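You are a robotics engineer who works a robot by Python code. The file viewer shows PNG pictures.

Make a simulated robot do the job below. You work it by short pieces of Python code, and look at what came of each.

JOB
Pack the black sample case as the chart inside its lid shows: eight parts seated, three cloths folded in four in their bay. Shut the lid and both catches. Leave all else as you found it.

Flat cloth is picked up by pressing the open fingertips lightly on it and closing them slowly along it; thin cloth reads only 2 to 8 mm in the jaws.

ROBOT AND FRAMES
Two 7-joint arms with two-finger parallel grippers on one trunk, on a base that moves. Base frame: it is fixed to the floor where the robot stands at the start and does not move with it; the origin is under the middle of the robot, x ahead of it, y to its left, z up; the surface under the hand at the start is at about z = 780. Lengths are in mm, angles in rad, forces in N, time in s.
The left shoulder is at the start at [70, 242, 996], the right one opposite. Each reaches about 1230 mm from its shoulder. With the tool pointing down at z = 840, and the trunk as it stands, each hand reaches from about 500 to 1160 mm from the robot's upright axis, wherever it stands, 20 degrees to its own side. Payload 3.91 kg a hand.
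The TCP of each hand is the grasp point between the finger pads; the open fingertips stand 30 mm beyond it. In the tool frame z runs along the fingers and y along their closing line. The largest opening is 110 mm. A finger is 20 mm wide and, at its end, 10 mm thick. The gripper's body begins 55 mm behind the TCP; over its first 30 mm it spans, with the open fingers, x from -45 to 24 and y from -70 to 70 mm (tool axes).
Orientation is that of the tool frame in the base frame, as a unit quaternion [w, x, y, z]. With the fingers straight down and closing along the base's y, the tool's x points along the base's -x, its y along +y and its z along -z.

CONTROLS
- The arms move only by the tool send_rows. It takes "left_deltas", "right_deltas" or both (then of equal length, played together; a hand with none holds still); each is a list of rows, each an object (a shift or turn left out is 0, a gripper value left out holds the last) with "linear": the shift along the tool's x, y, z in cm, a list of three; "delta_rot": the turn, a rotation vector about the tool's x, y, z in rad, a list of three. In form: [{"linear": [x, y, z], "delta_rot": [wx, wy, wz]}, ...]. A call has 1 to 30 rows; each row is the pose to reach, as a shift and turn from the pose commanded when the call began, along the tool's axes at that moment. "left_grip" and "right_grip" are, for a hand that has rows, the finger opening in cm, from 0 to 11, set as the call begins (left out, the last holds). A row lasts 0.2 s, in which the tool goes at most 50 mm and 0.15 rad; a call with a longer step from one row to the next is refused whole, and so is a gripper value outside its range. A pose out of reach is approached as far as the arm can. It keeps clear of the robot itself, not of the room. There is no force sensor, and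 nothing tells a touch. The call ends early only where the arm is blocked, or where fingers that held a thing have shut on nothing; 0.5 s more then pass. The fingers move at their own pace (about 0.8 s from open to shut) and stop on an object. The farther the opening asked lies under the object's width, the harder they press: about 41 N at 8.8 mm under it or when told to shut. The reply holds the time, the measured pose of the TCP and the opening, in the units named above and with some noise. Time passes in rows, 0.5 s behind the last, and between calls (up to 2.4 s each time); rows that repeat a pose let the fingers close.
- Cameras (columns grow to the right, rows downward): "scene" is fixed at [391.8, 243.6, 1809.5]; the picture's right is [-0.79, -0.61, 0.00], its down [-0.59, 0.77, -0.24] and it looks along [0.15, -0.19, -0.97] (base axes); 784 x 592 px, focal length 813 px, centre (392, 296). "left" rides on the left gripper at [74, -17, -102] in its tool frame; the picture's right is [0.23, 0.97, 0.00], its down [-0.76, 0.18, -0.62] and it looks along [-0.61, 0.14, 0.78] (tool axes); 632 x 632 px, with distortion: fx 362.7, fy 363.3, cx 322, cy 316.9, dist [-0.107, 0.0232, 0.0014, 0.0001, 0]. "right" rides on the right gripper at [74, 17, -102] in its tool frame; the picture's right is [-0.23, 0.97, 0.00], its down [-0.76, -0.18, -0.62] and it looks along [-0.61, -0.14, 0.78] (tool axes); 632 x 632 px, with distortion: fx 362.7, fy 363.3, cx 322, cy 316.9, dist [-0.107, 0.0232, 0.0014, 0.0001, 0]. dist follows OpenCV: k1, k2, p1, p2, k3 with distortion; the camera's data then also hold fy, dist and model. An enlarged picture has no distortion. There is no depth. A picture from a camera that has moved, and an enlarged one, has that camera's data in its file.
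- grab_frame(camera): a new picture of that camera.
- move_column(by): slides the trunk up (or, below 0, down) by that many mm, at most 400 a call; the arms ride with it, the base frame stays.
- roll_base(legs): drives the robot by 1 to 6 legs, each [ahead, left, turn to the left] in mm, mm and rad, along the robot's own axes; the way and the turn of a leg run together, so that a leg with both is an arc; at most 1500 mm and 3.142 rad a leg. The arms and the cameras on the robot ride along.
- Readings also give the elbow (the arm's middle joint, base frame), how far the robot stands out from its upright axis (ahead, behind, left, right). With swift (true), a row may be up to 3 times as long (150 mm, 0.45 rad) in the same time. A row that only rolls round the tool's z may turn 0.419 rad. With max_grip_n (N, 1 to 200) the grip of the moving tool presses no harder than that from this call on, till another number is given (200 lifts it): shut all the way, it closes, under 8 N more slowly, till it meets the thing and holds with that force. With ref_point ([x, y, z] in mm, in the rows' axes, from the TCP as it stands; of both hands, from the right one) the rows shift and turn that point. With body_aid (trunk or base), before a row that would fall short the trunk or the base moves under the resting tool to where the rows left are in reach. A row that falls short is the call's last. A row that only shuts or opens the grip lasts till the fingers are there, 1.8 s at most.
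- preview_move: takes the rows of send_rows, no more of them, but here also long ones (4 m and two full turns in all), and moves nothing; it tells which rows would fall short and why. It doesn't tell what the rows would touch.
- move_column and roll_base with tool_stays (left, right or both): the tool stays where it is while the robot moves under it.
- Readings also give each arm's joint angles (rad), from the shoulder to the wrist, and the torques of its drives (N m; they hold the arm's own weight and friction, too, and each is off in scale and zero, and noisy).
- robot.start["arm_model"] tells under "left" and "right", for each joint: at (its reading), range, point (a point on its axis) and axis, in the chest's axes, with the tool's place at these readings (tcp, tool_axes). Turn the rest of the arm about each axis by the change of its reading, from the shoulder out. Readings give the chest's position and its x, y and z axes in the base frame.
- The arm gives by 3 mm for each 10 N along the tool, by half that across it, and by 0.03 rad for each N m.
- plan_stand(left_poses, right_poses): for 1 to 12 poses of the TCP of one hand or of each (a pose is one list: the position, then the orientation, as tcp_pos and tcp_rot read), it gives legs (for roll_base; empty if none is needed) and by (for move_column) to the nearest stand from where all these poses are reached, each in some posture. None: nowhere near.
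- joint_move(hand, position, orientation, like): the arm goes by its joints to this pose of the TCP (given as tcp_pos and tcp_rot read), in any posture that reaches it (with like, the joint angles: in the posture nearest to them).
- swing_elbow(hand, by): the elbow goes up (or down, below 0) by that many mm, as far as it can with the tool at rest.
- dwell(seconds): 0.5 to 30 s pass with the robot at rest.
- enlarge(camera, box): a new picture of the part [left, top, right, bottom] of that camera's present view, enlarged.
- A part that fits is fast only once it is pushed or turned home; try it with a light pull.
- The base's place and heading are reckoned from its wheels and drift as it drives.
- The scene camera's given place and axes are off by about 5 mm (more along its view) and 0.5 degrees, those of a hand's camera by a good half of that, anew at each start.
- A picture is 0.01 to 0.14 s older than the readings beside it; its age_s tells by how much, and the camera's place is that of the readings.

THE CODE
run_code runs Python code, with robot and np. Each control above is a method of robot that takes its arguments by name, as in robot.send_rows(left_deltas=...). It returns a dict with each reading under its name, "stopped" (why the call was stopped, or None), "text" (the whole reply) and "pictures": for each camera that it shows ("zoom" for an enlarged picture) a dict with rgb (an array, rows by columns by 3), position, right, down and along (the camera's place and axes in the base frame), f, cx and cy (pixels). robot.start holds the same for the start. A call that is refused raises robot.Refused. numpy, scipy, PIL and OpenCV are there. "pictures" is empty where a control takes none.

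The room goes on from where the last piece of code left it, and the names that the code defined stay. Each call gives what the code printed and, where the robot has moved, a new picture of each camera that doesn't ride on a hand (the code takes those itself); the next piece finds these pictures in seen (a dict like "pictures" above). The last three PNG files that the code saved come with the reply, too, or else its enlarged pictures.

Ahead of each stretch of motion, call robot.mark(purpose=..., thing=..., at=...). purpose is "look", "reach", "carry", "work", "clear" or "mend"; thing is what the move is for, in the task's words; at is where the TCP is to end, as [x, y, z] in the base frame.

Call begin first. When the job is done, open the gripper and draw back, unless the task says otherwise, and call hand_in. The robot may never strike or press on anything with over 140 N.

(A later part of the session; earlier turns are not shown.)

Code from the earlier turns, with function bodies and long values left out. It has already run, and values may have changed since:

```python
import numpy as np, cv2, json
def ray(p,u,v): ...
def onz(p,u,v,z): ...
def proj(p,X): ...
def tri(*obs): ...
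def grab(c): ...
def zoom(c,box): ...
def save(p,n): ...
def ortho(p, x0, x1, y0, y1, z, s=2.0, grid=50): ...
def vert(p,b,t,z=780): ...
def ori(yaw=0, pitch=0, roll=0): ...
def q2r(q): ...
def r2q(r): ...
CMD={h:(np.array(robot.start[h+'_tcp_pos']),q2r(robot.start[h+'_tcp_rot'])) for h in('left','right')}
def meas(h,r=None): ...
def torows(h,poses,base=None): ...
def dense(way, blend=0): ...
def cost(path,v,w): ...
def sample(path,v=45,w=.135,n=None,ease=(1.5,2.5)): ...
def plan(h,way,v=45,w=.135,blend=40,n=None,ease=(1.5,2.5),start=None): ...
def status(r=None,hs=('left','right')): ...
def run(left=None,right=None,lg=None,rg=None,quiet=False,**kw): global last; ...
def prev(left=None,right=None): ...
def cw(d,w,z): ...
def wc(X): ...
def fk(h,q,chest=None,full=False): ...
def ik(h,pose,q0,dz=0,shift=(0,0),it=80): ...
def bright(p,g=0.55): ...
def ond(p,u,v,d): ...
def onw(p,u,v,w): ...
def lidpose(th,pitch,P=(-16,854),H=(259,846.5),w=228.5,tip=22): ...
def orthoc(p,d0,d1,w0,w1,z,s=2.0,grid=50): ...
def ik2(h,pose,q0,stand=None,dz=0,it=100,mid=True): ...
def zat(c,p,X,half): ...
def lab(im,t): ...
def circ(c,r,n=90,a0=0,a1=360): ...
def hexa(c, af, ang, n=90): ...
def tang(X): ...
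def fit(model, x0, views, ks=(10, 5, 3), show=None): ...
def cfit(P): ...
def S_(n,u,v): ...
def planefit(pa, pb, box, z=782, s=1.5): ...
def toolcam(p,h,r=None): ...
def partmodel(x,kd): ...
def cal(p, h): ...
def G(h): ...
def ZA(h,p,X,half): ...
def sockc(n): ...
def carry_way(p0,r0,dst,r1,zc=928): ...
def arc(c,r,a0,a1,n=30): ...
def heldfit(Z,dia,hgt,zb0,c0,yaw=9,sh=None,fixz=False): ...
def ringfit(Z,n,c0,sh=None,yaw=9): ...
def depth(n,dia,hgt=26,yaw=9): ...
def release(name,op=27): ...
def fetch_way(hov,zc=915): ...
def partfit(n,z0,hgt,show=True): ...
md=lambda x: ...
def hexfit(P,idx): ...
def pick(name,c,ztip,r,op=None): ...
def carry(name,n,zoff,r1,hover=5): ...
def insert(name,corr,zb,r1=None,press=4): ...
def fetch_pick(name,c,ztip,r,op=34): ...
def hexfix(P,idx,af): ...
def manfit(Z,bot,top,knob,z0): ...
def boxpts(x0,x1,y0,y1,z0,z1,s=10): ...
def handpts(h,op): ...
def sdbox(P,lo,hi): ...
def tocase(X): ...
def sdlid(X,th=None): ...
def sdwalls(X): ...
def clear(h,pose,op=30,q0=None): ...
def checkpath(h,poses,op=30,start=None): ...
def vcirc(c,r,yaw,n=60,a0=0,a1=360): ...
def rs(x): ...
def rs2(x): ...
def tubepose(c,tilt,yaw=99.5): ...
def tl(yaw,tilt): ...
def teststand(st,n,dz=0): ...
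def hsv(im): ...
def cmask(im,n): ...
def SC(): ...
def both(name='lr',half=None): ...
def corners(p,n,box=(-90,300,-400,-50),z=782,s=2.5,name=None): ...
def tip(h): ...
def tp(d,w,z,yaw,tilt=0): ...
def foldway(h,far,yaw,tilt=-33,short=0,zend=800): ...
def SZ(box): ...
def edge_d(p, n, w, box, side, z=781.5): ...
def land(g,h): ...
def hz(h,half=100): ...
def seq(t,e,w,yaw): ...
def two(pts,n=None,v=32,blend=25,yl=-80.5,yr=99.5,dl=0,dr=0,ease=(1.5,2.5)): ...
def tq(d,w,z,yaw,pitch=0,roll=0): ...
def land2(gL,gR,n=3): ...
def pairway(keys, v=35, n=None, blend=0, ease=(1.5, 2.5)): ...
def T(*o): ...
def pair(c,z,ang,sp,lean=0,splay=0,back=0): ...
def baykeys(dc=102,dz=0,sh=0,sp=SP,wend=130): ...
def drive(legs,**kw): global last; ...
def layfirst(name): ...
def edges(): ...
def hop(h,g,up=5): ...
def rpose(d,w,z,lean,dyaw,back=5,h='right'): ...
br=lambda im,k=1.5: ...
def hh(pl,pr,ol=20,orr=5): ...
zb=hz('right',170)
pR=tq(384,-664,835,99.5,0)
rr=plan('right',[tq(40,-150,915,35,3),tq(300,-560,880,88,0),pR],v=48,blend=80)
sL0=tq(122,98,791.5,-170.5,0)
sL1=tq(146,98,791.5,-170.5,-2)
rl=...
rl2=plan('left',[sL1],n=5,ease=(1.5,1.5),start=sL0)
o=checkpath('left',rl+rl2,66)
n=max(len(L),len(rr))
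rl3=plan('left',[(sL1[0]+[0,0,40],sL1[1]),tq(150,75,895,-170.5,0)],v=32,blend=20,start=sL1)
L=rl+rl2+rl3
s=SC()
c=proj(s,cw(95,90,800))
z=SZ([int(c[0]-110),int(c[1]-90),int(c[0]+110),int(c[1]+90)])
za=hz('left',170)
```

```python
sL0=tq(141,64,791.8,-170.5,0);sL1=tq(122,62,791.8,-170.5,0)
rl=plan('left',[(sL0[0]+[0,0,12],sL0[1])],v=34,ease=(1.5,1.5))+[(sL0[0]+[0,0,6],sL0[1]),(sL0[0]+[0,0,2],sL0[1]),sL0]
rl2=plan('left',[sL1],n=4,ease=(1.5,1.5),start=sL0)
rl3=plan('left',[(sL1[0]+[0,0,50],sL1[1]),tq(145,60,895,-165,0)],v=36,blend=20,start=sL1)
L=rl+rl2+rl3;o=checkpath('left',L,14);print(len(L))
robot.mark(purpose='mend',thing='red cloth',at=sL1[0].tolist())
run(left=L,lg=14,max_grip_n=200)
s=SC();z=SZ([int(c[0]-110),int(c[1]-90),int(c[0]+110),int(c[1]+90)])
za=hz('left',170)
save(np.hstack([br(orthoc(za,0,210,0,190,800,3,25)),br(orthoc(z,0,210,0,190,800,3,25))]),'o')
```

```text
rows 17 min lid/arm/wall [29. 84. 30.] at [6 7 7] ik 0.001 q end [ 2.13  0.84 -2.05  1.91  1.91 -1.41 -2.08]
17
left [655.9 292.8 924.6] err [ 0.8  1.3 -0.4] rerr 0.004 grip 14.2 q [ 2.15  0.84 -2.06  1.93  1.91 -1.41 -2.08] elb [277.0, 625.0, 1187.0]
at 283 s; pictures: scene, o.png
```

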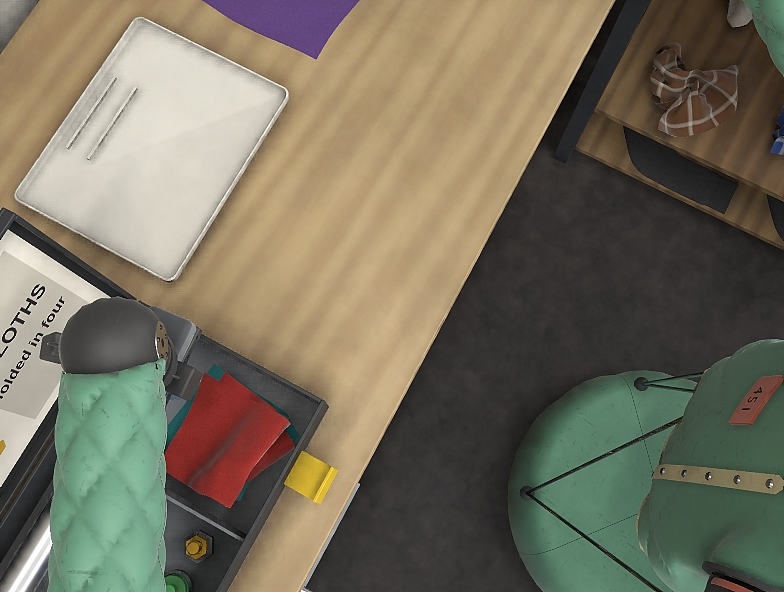

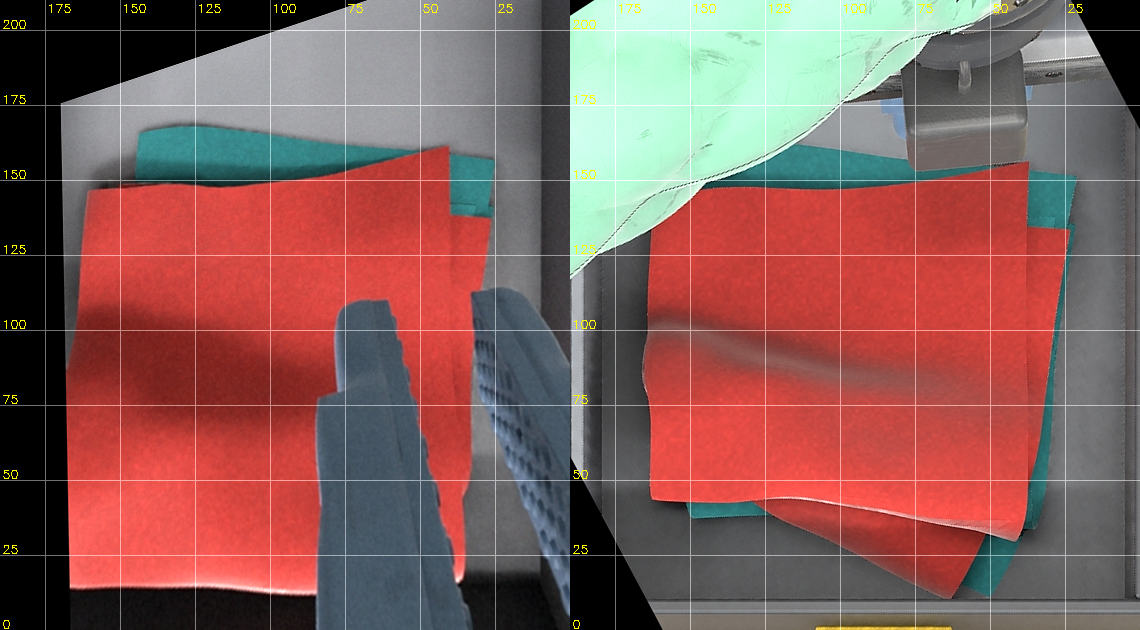

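```python
pL=tq(384,-431,835,-80.5,0)
rl=plan('left',[tq(160,-120,915,-135,0),tq(330,-380,880,-90,0),pL],v=48,blend=80);print(len(rl))
checkpath('left',rl,48);print([hh(p,CMD['right'],48,48) for p in rl][-4:])
pv=prev(left=rl)
if 'every row' in pv['text']:
    robot.mark(purpose='reach',thing='purple cloth',at=pL[0].tolist())
    run(left=rl,lg=47,max_grip_n=200)
    a,b=both('lr')
    save(np.hstack([orthoc(a,220,550,-560,-380,781.5,2.6,25),orthoc(b,220,550,-720,-540,781.5,2.6,25)]),'o')
```

```text
15
rows 15 min lid/arm/wall [38. 93. 50.] at [1 1 0] ik 0.001 q end [ 1.8  -0.28 -2.1   0.55  2.2  -1.46 -0.83]
[179, 159, 142, 137]
every row is in reach
left [ 972.8 -153.3  863.8] err [ 0.9  0.1 -1.2] rerr 0.003 grip 47.2 q [ 1.81 -0.25 -2.04  0.62  2.13 -1.46 -0.78] elb [536.0, 115.0, 1095.0]
at 287 s; pictures: scene, lr.png, o.png
```

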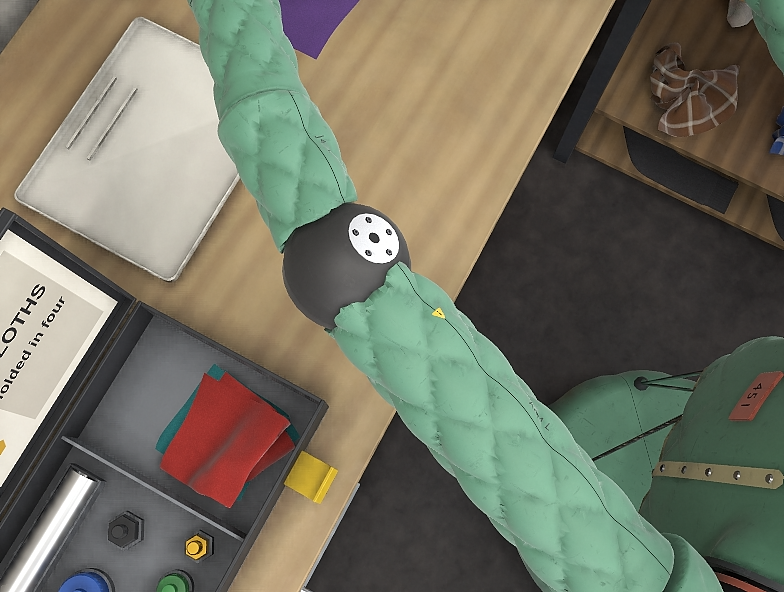

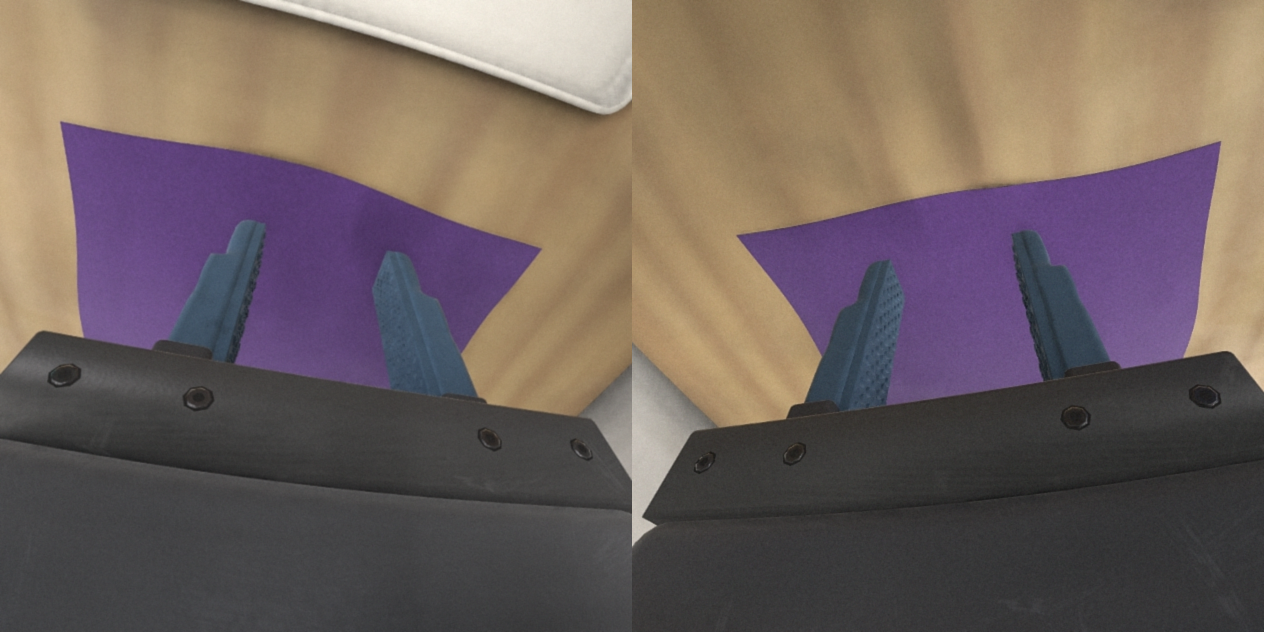

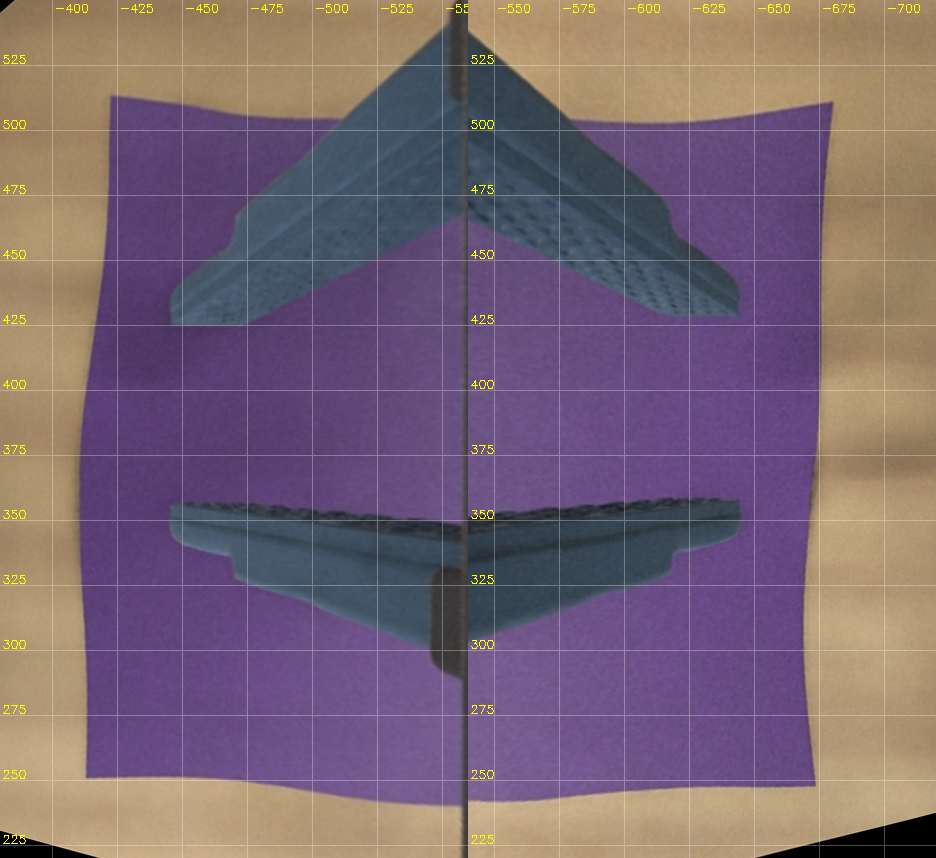

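```python
gL=tq(383.7,-427,779.5,-81.2,0);gR=tq(380.7,-658.5,779.5,98.8,0)
rl,rr=land2(gL,gR,n=4)
pv=prev(left=rl,right=rr)
if 'every row' in pv['text']:
    robot.mark(purpose='reach',thing='purple cloth',at=gL[0].tolist())
    run(left=rl,right=rr)
```

```text
every row is in reach
left [ 971.  -148.5  811.2] err [0.1 1.  1.7] rerr 0.004 grip 47.2 q [ 1.77 -0.23 -2.07  0.65  2.12 -1.4  -0.78] elb [541.0, 123.1, 1073.0]
right [1006.9 -377.5  812. ] err [0.7 0.8 2.5] rerr 0.003 grip 47.8 q [ 1.59  0.81 -1.56  1.16  1.56 -1.59 -1.22] elb [539.0, -582.0, 998.9]
at 288 s; pictures: scene
```

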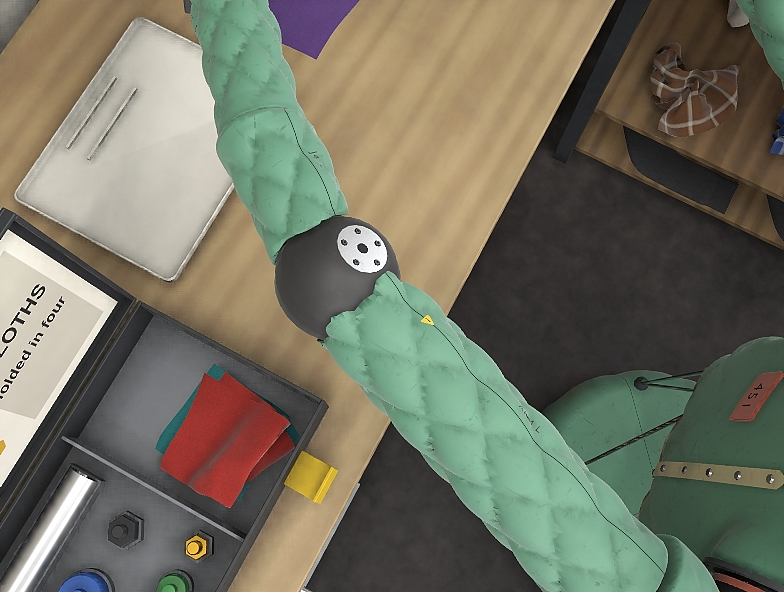

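```python
run(left=[gL],right=[gR],lg=0,rg=0,max_grip_n=35)
a,b=both('lr',150)
SP1=231.5
for ang in (89.3,90.7):
    P=pair((382.2,-542.75),779.5,ang,SP1,0,0,0);print(ang,[(P[i][0]-g[0]).round(1) for i,g in enumerate((gL,gR))],[(P[i][1]*g[1].inv()).magnitude().round(3) for i,g in enumerate((gL,gR))])
```

```text
left [ 972.4 -148.6  811.2] err [1.5 0.9 1.7] rerr 0.004 grip 2.0 q [ 1.76 -0.24 -2.06  0.64  2.12 -1.41 -0.78] elb [541.0, 120.0, 1071.0]
right [1006.9 -377.2  811.9] err [0.7 1.1 2.4] rerr 0.005 grip 2.0 q [ 1.59  0.81 -1.55  1.15  1.56 -1.59 -1.23] elb [539.0, -582.0, 998.0]
Traceback (most recent call last):
  File "code134", line 5, in <module>
    P=pair((382.2,-542.75),779.5,ang,SP1,0,0,0);print(ang,[(P[i][0]-g[0]).round(1) for i,g in enumerate((gL,gR))],[(P[i][1]*g[1].inv()).magnitude().round(3) for i,g in enumerate((gL,gR))])
                                                                                                                   ^^^^^^^^^^^^^^^^^^^^^^^^^^^^^^^^^^^^^^
AttributeError: 'float' object has no attribute 'round'
at 290 s; pictures: scene, lr.png
```

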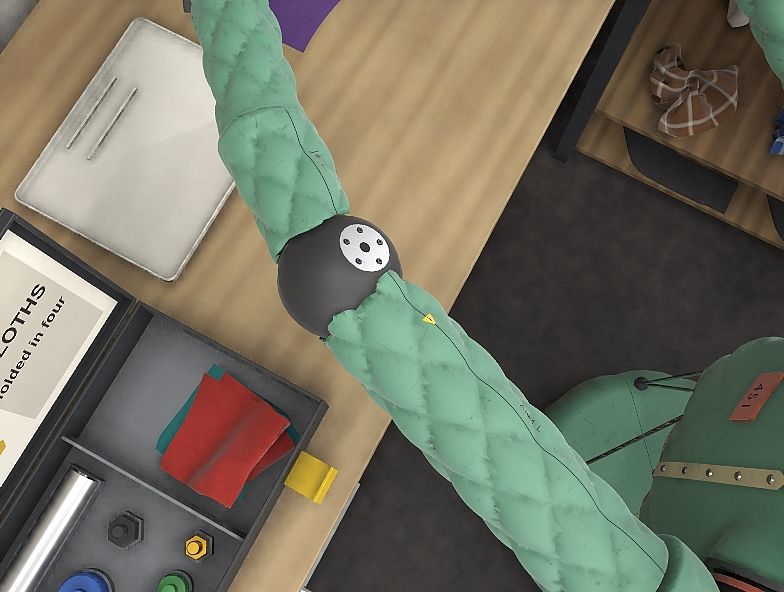

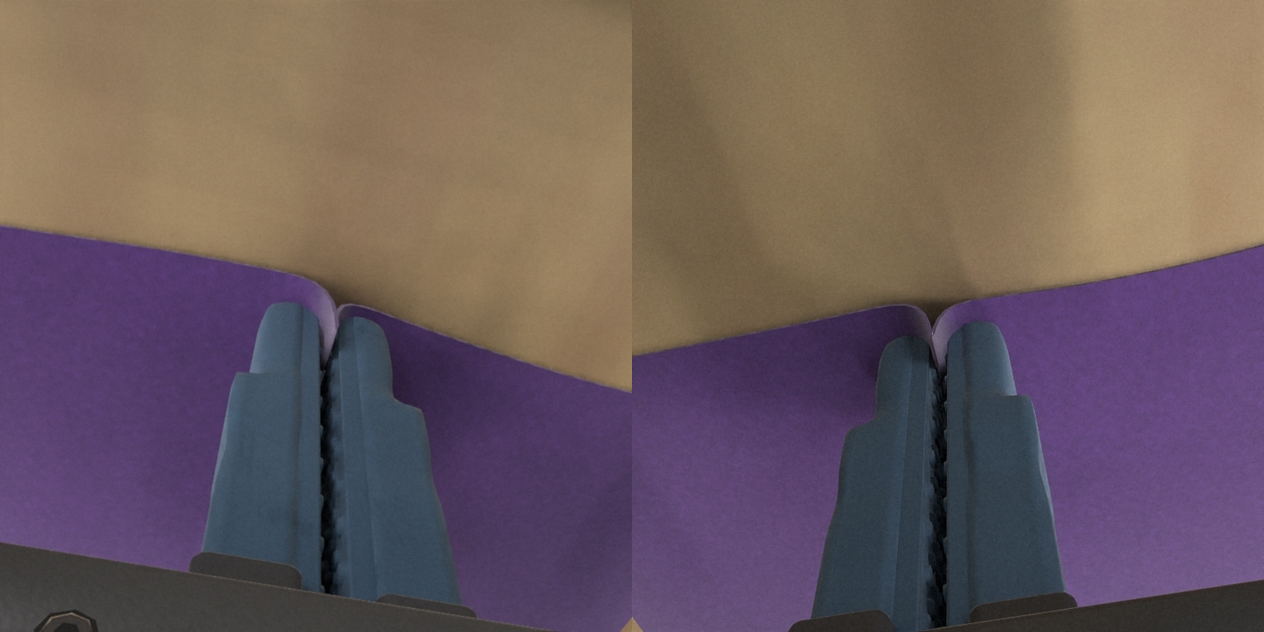

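```python
SP1=231.5
best=min((89.3,90.7),key=lambda ang:np.linalg.norm(pair((382.2,-542.75),779.5,ang,SP1,0,0,0)[0][0]-gL[0]))
P=pair((382.2,-542.75),779.5,best,SP1,0,0,0);print(best,[(P[i][0]-g[0]).round(1) for i,g in enumerate((gL,gR))],[round((P[i][1]*g[1].inv()).magnitude(),3) for i,g in enumerate((gL,gR))])
k0=(382.2,-542.75,779.5,best,SP1,0,0,0)
rl,rr=pairway([k0,(378,-542,922,90,SP1,0,0,0),(215,-470,920,90,SP1,2,0,0),(212,-205,912,90,SP1,5,0,0)],v=36,blend=45,ease=(2,3));print(len(rl))
pv=prev(left=rl,right=rr)
if 'every row' in pv['text']:
    robot.mark(purpose='carry',thing='purple cloth',at=rl[-1][0].tolist())
    run(left=rl,right=rr)
    a,b=both('lr')
```

```text
89.3 [array([-0.1, -0. ,  0. ]), array([0.1, 0. , 0. ])] [0.0, 0.0]
19
every row is in reach
left [743.4 155.8 941.4] err [ 0.2  0.9 -0.5] rerr 0.005 grip 2.0 q [ 2.2   0.51 -2.13  1.75  2.   -1.24 -0.53] elb [372.0, 495.0, 1261.0]
right [782.2 -72.  942.8] err [0.7 1.4 0.9] rerr 0.006 grip 2.0 q [ 1.74  0.7  -1.5   1.78  1.65 -1.66 -0.5 ] elb [563.0, -533.0, 1064.0]
at 295 s; pictures: scene, lr.png
```

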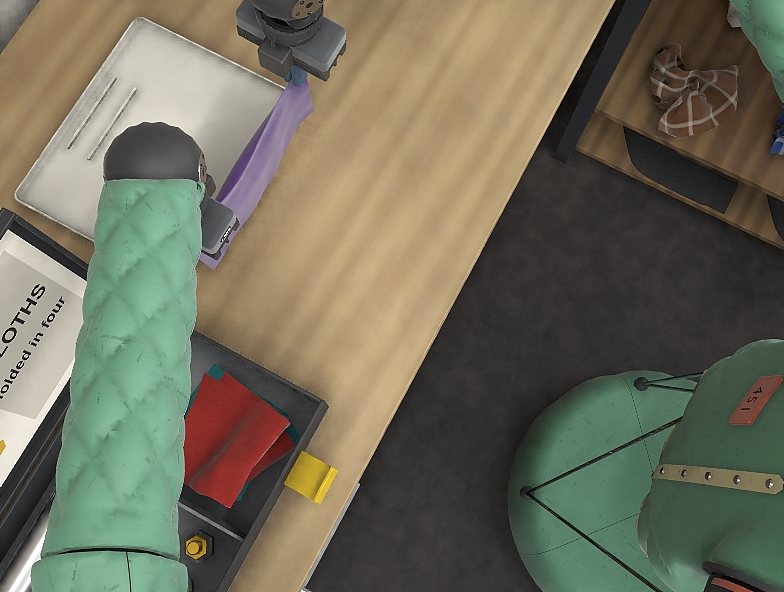

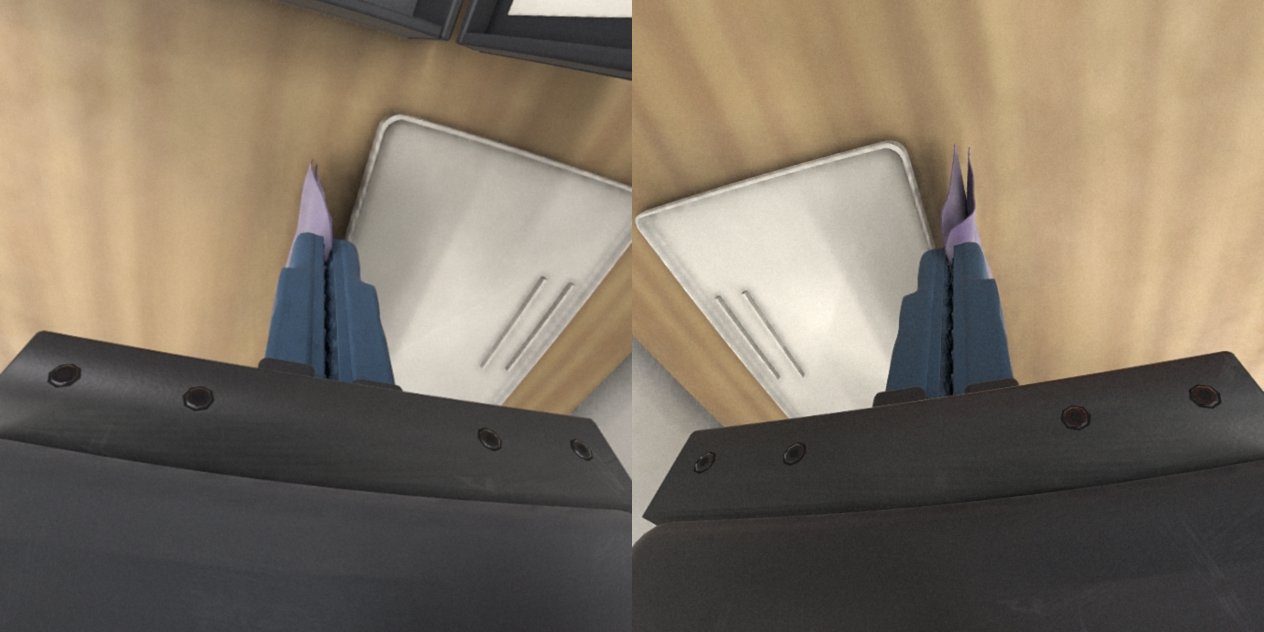

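```python
ks=[(212,-205,912,90,SP1,5,0,0),(198,-205,892,90,SP1,10,0,0),(142,-205,870,90,SP1,20,0,0),(78,-205,796,90,SP1,32,0,0)]
rl,rr=pairway(ks,v=24,blend=20);pv=prev(left=rl,right=rr)
if 'every row' in pv['text']:
    robot.mark(purpose='work',thing='purple cloth',at=rl[-1][0].tolist())
    run(left=rl,right=rr)
    a,b=both('lr0',190)
    save(orthoc(SC(),0,260,-400,-20,783,2.5),'o')
```

```text
every row is in reach
left [598.2 131.3 821.1] err [ 0.2  0.7 -0.3] rerr 0.005 grip 2.0 q [ 2.14  0.6  -2.2   2.31  1.13 -1.13  0.24] elb [361.0, 537.0, 1223.0]
right [636.4 -97.  821.8] err [0.2 0.7 0.4] rerr 0.003 grip 2.0 q [ 1.62  0.88 -1.62  2.35  1.01 -1.48 -0.08] elb [516.0, -614.0, 1004.0]
at 298 s; pictures: scene, lr0.png, o.png
```

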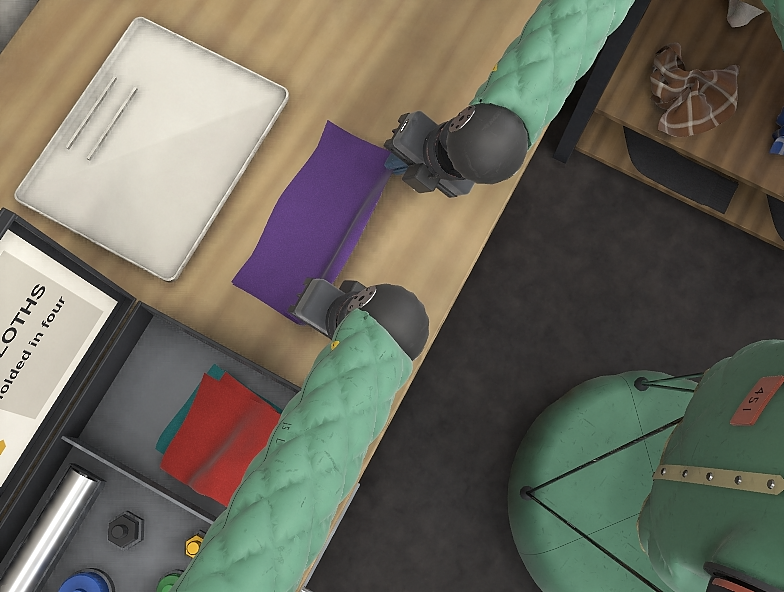

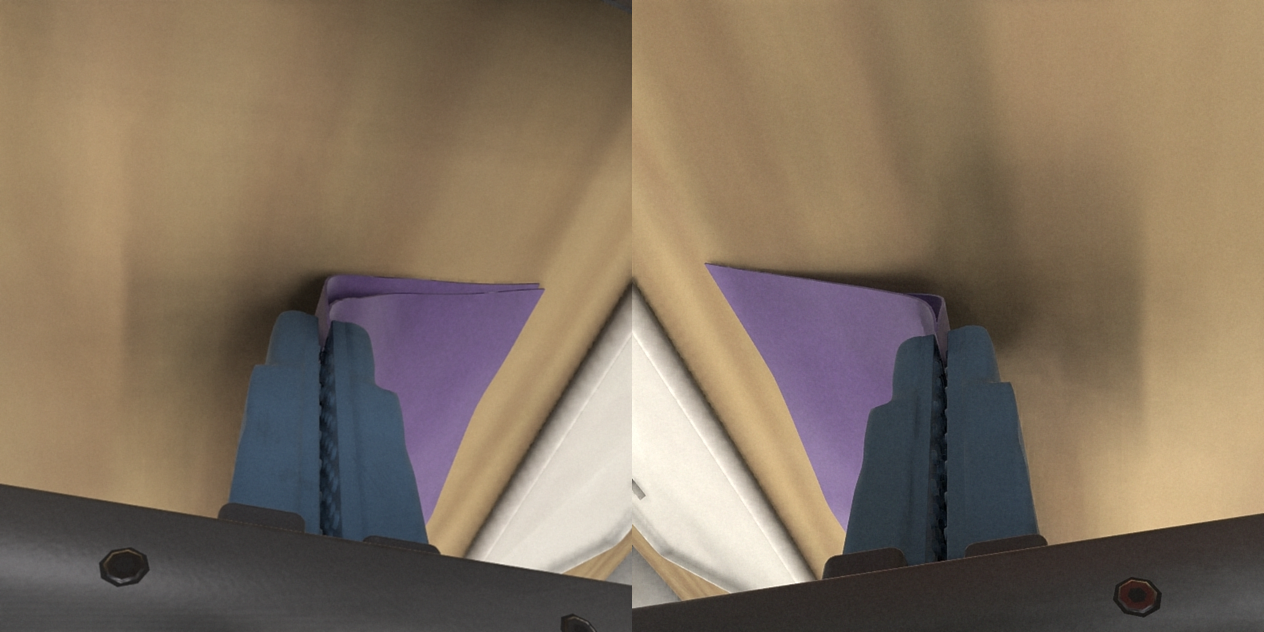

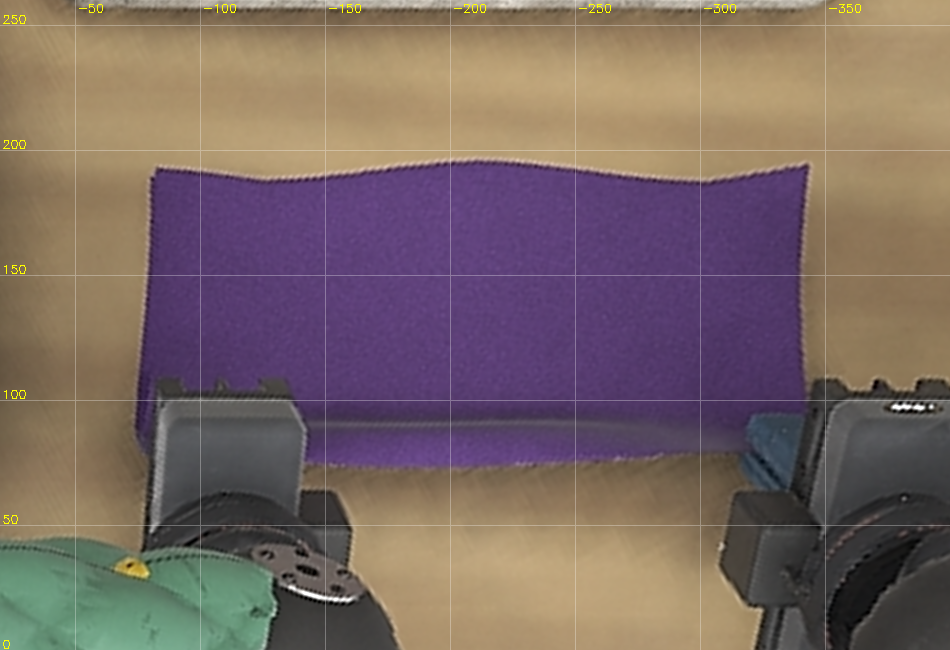

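```python
s=SC();c=proj(s,cw(185,-208,782))
z=SZ([int(c[0]-66),int(c[1]-60),int(c[0]+66),int(c[1]+60)])
o=orthoc(z,150,215,-290,-130,781.5,7,10)
save(np.clip((o.astype(float)-[50,20,70])*3,0,255).astype(np.uint8),'o')
```

```text
at 298 s; pictures: o.png
```

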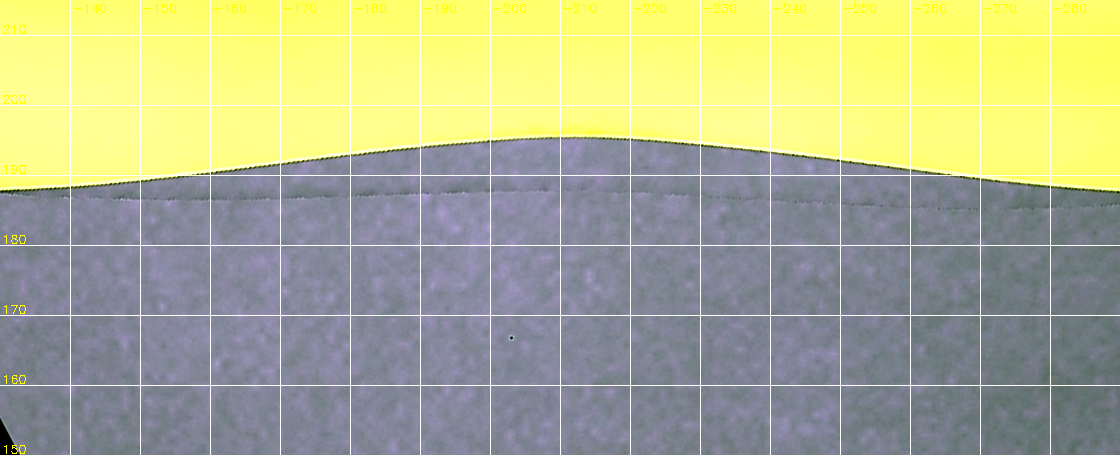

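```python
k2=[ks[-1],(40,-205,801,90,SP1,28,0,0),(32,-205,840,90,SP1,12,0,0),(90,-205,845,42,168,4,1,0),(135,-206,800,0,122,0,1,0)]
rl,rr=pairway(k2,v=38,blend=18);print(len(rl))
pv=prev(left=rl,right=rr)
if 'every row' in pv['text']:
    robot.mark(purpose='clear',thing='purple cloth',at=cw(32,-88,870).tolist())
    run(left=[CMD['left']],right=[CMD['right']],lg=22,rg=22,quiet=True)
    i=[k for k,p in enumerate(rl) if (p[0]+p[1].apply([0,0,30]))[2]>825][0]+1;print(i)
    run(left=rl[:i],right=rr[:i],quiet=True) if False else None
    robot.mark(purpose='reach',thing='purple cloth',at=rl[-1][0].tolist())
    run(left=rl,right=rr)
    za,zb=edges()
```

```text
17
every row is in reach
3
left [750.2  39.1 829. ] err [ 0.4  1.5 -1. ] rerr 0.005 grip 22.0 q [ 1.9   0.38 -1.93  1.68  1.87 -1.32 -1.93] elb [469.0, 441.0, 1144.0]
right [629.   18.9 830.5] err [0.5 1.6 0.5] rerr 0.005 grip 22.0 q [ 1.65  0.61 -1.58  2.04  1.61 -1.57  1.43] elb [590.0, -483.0, 1024.0]
at 303 s; pictures: scene, o.png, lr.png
```

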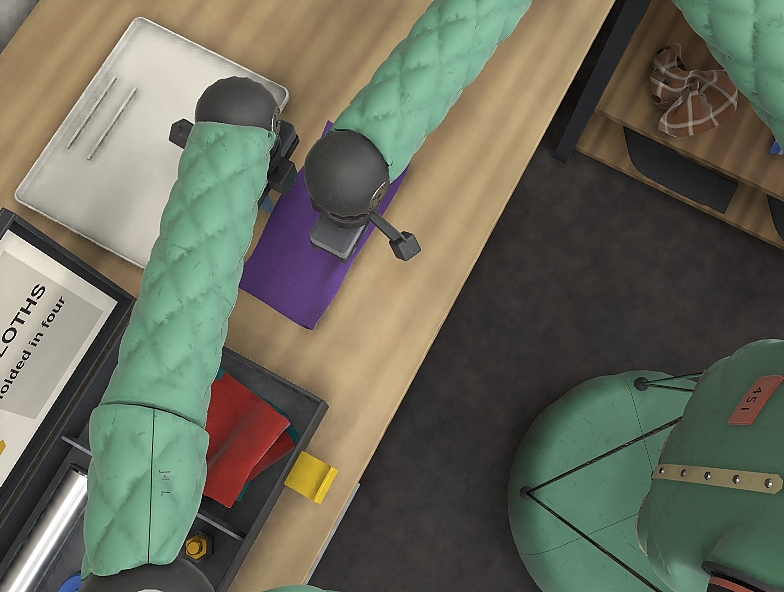

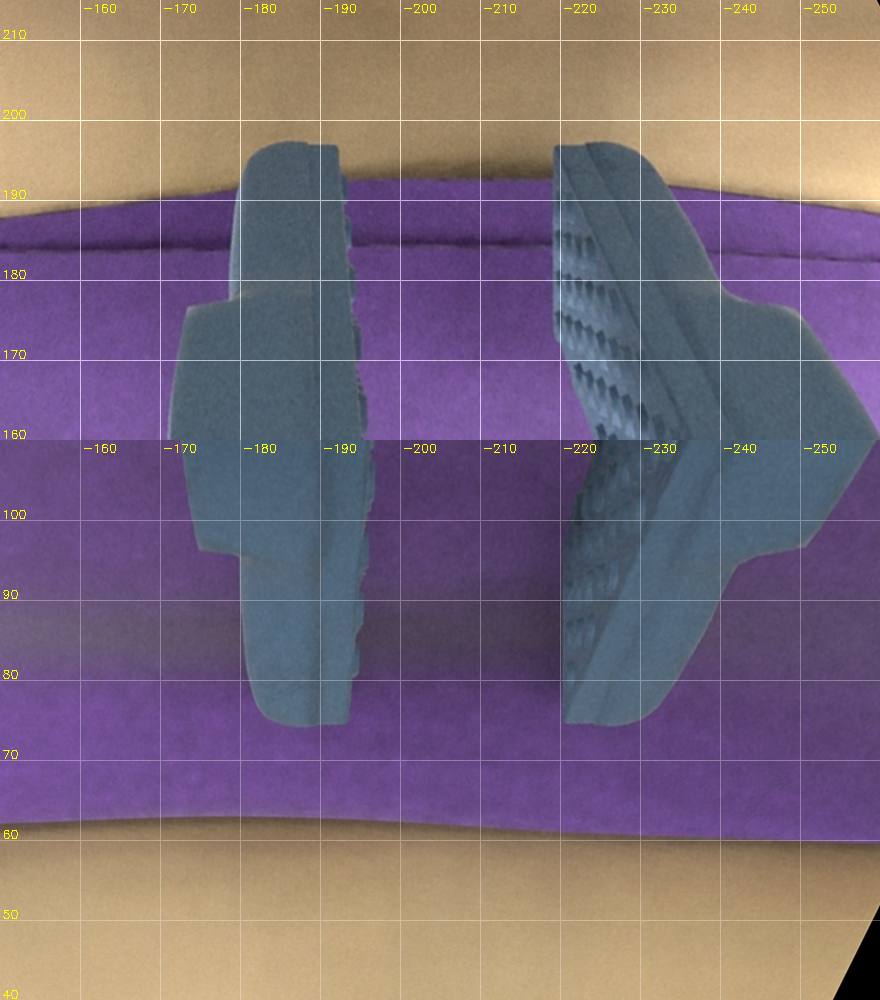

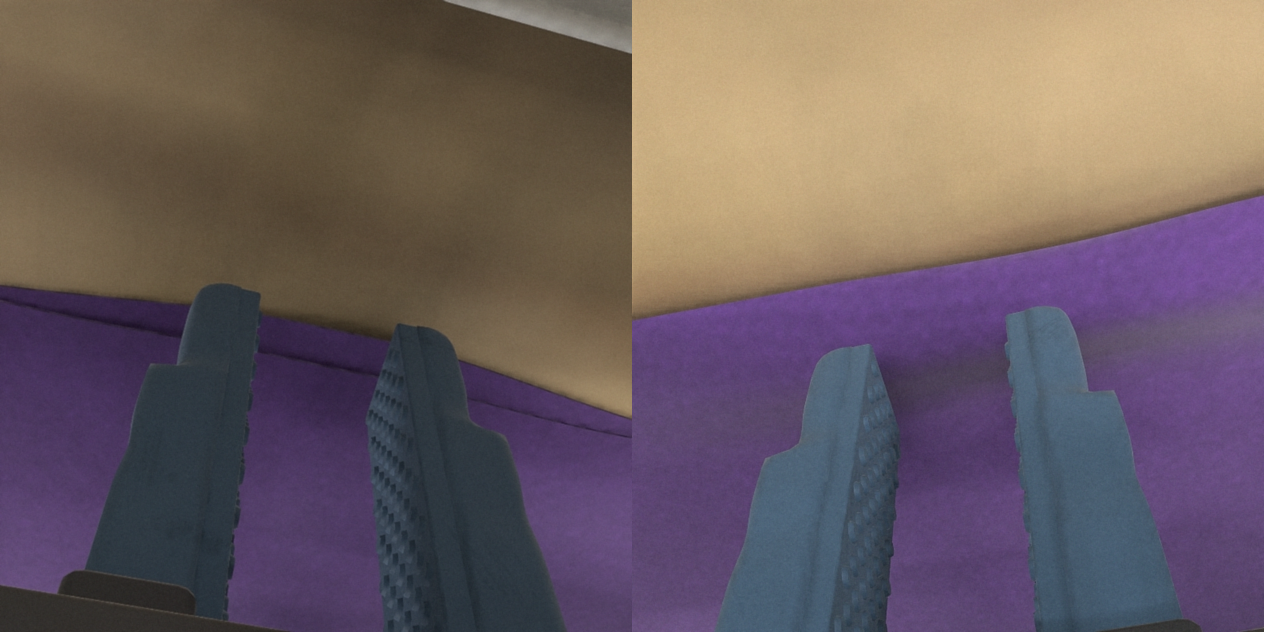

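```python
gL=tq(195.4,-206.5,779.2,-170.5,1);gR=tq(74.4,-206.5,780.2,9.5,1)
up=lambda g,h:(g[0]+[0,0,h],g[1])
rl=[up(gL,18),up(gL,14),up(gL,9),up(gL,5),up(gL,2),gL,gL]
rr=[up(gR,19),up(gR,17),up(gR,14),up(gR,9),up(gR,5),up(gR,2),gR]
robot.mark(purpose='reach',thing='purple cloth',at=gL[0].tolist())
run(left=rl,right=rr,lg=48,rg=48,max_grip_n=200)
za,zb=edges()
```

```text
left [749.9  38.2 811.1] err [0.6 1.2 1.9] rerr 0.003 grip 48.0 q [ 1.88  0.38 -1.94  1.68  1.84 -1.3  -1.92] elb [472.0, 440.0, 1133.0]
right [629.5  18.  812. ] err [0.5 1.1 1.8] rerr 0.005 grip 48.0 q [ 1.62  0.61 -1.59  2.04  1.59 -1.56  1.42] elb [590.0, -484.0, 1013.0]
at 305 s; pictures: scene, o.png, lr.png
```

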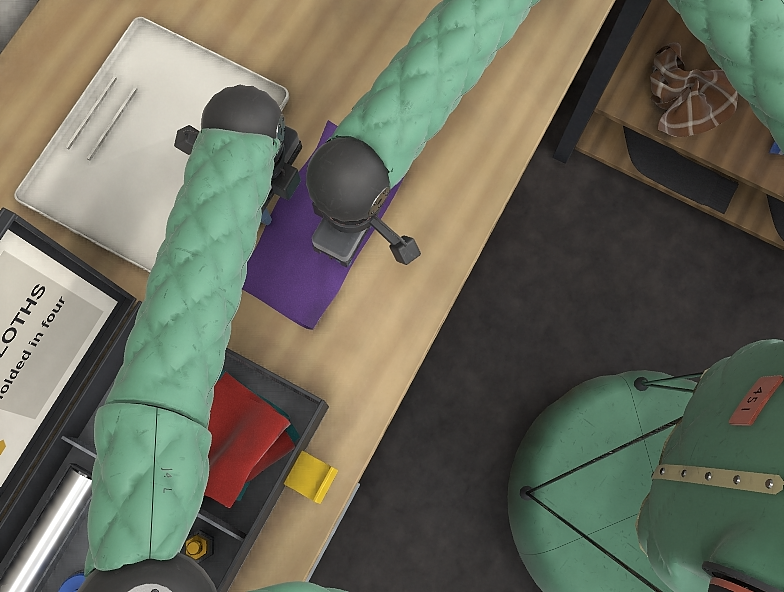

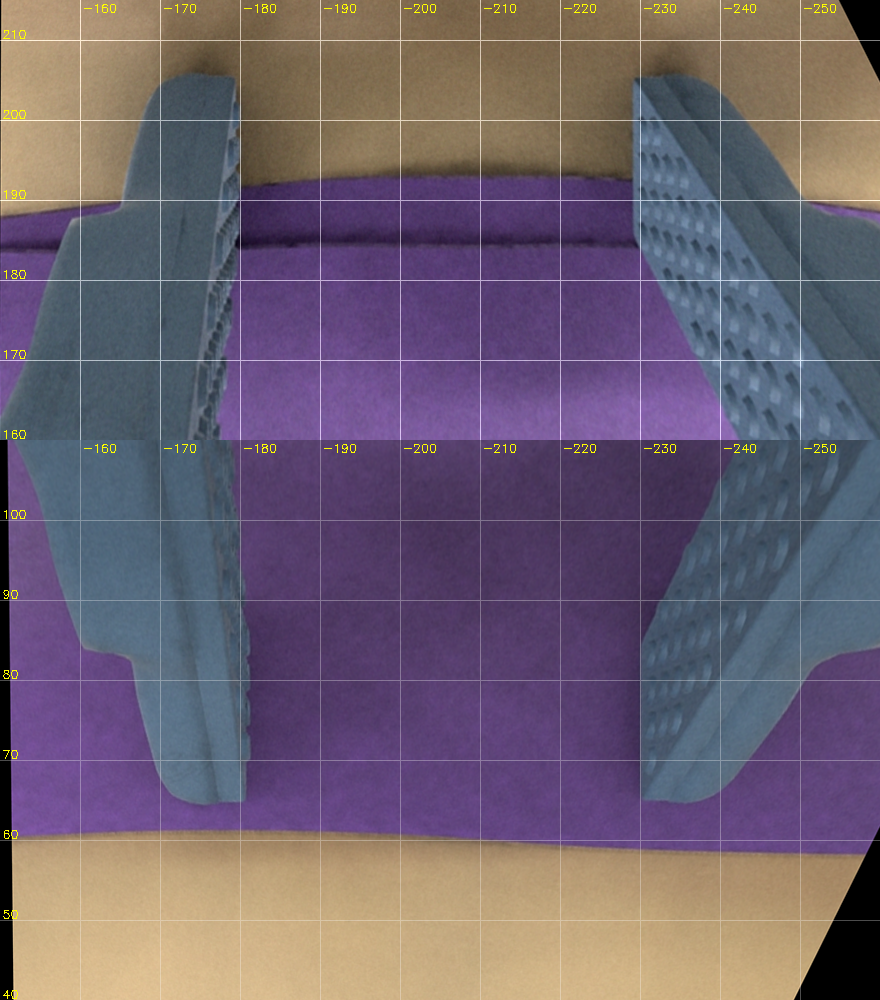

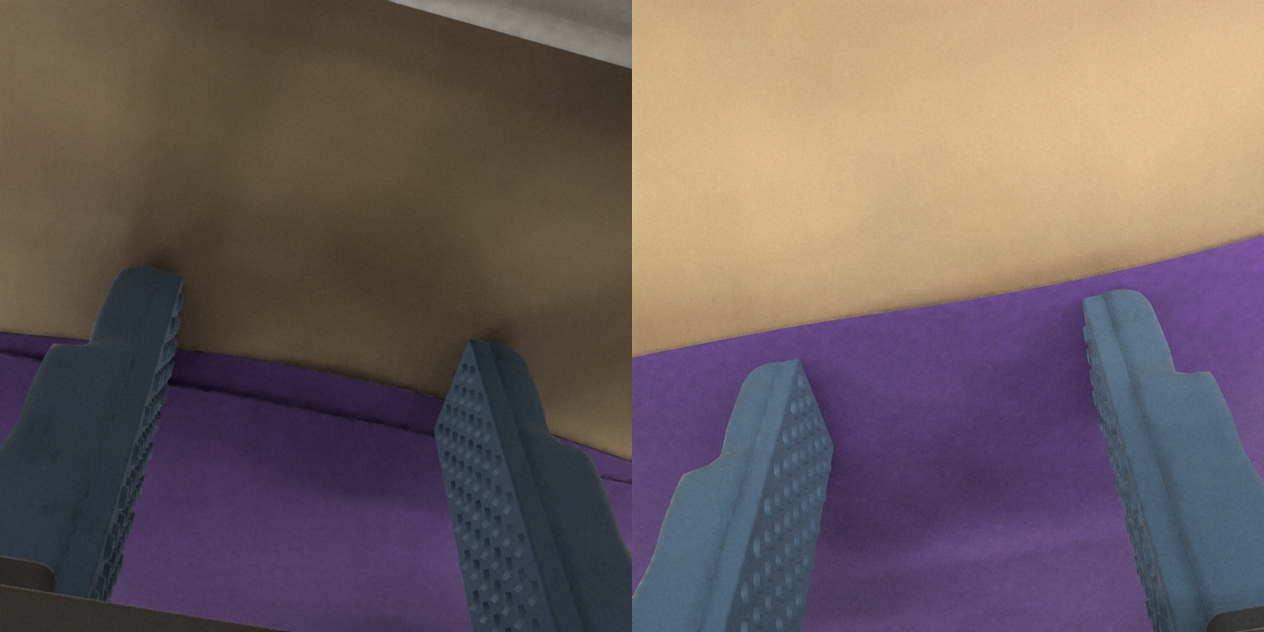

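```python
run(left=[gL],right=[gR],lg=0,rg=0,max_grip_n=35)
a,b=both('lr',130)
SPp=121.0
def pair2(k):
    # k: d,w,z,sp,lean,splay,back,drop (far tip lower than the near one by drop)
    d,w,z,sp,lean,splay,back,drop=k;hs=np.sqrt(sp**2-drop**2)/2
    P=pair((d,w),z,0,sp,lean,splay,back)
    return [(cw(d+s*hs,w,z-s*drop/2)-p[1].apply([0,0,30]),p[1]) for s,p in zip((1,-1),P)]
for dc,bk in ((130,14),(140,17),(150,21),(160,25),(170,29)):
    for k in ((dc,5,900,SPp,10,1,bk,0),(dc,78,868,SPp,16,1,bk,6),(dc,135,812,SPp,16,1,bk,16)):
        P=pair2(k);print(dc,bk,clear('left',P[0],20),{x:y for x,y in clear('right',P[1],20).items() if x in('wall','e')},hh(*P,5,5))
```

```text
left [749.8  38.1 811.1] err [0.5 1.1 1.9] rerr 0.005 grip 1.8 q [ 1.88  0.38 -1.95  1.68  1.85 -1.3  -1.93] elb [472.0, 439.0, 1136.0]
right [630.   18.6 812. ] err [1.  1.7 1.8] rerr 0.005 grip 6.2 q [ 1.62  0.61 -1.59  2.04  1.58 -1.55  1.42] elb [590.0, -484.0, 1012.0]
130 14 {'lid': 26, 'arm': 100, 'wall': 50, 'e': np.float64(0.001), 'q': [2.04, 0.84, -1.93, 1.92, 1.75, -1.2, -2.08]} {'wall': 49, 'e': np.float64(0.001)} 27
130 14 {'lid': 19, 'arm': 94, 'wall': 53, 'e': np.float64(0.0), 'q': [1.98, 1.0, -1.93, 1.93, 1.77, -1.12, -2.22]} {'wall': 55, 'e': np.float64(0.0)} 26
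130 14 {'lid': 10, 'arm': 85, 'wall': 8, 'e': np.float64(0.0), 'q': [1.93, 1.08, -1.98, 1.92, 1.73, -1.07, -2.31]} {'wall': 12, 'e': np.float64(0.0)} 23
140 17 {'lid': 23, 'arm': 101, 'wall': 49, 'e': np.float64(0.001), 'q': [2.04, 0.84, -1.94, 1.93, 1.7, -1.17, -2.06]} {'wall': 49, 'e': np.float64(0.001)} 26
140 17 {'lid': 17, 'arm': 94, 'wall': 44, 'e': np.float64(0.0), 'q': [1.98, 1.0, -1.94, 1.93, 1.72, -1.09, -2.19]} {'wall': 57, 'e': np.float64(0.0)} 24
140 17 {'lid': 8, 'arm': 85, 'wall': 8, 'e': np.float64(0.0), 'q': [1.93, 1.08, -1.99, 1.92, 1.68, -1.03, -2.29]} {'wall': 12, 'e': np.float64(0.0)} 21
150 21 {'lid': 24, 'arm': 104, 'wall': 48, 'e': np.float64(0.001), 'q': [2.05, 0.84, -1.95, 1.94, 1.63, -1.12, -2.02]} {'wall': 48, 'e': np.float64(0.001)} 23
150 21 {'lid': 17, 'arm': 98, 'wall': 35, 'e': np.float64(0.0), 'q': [1.99, 1.0, -1.95, 1.95, 1.65, -1.04, -2.15]} {'wall': 57, 'e': np.float64(0.0)} 21
150 21 {'lid': 8, 'arm': 89, 'wall': 8, 'e': np.float64(0.0), 'q': [1.94, 1.08, -2.0, 1.94, 1.61, -0.97, -2.24]} {'wall': 12, 'e': np.float64(0.0)} 18
160 25 {'lid': 24, 'arm': 108, 'wall': 48, 'e': np.float64(0.001), 'q': [2.06, 0.84, -1.97, 1.95, 1.55, -1.08, -1.98]} {'wall': 47, 'e': np.float64(0.001)} 20
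160 25 {'lid': 17, 'arm': 101, 'wall': 27, 'e': np.float64(0.0), 'q': [2.0, 1.0, -1.97, 1.96, 1.57, -0.99, -2.1]} {'wall': 57, 'e': np.float64(0.0)} 18
160 25 {'lid': 8, 'arm': 92, 'wall': 8, 'e': np.float64(0.0), 'q': [1.94, 1.08, -2.02, 1.95, 1.53, -0.92, -2.19]} {'wall': 12, 'e': np.float64(0.001)} 14
170 29 {'lid': 24, 'arm': 110, 'wall': 47, 'e': np.float64(0.001), 'q': [2.06, 0.84, -1.99, 1.96, 1.47, -1.04, -1.93]} {'wall': 47, 'e': np.float64(0.001)} 16
170 29 {'lid': 18, 'arm': 104, 'wall': 21, 'e': np.float64(0.0), 'q': [2.0, 1.0, -1.99, 1.97, 1.48, -0.94, -2.05]} {'wall': 56, 'e': np.float64(0.0)} 14
170 29 {'lid': 9, 'arm': 95, 'wall': 7, 'e': np.float64(0.0), 'q': [1.95, 1.08, -2.04, 1.96, 1.44, -0.87, -2.13]} {'wall': 12, 'e': np.float64(0.001)} 9
at 307 s; pictures: scene, lr.png
```

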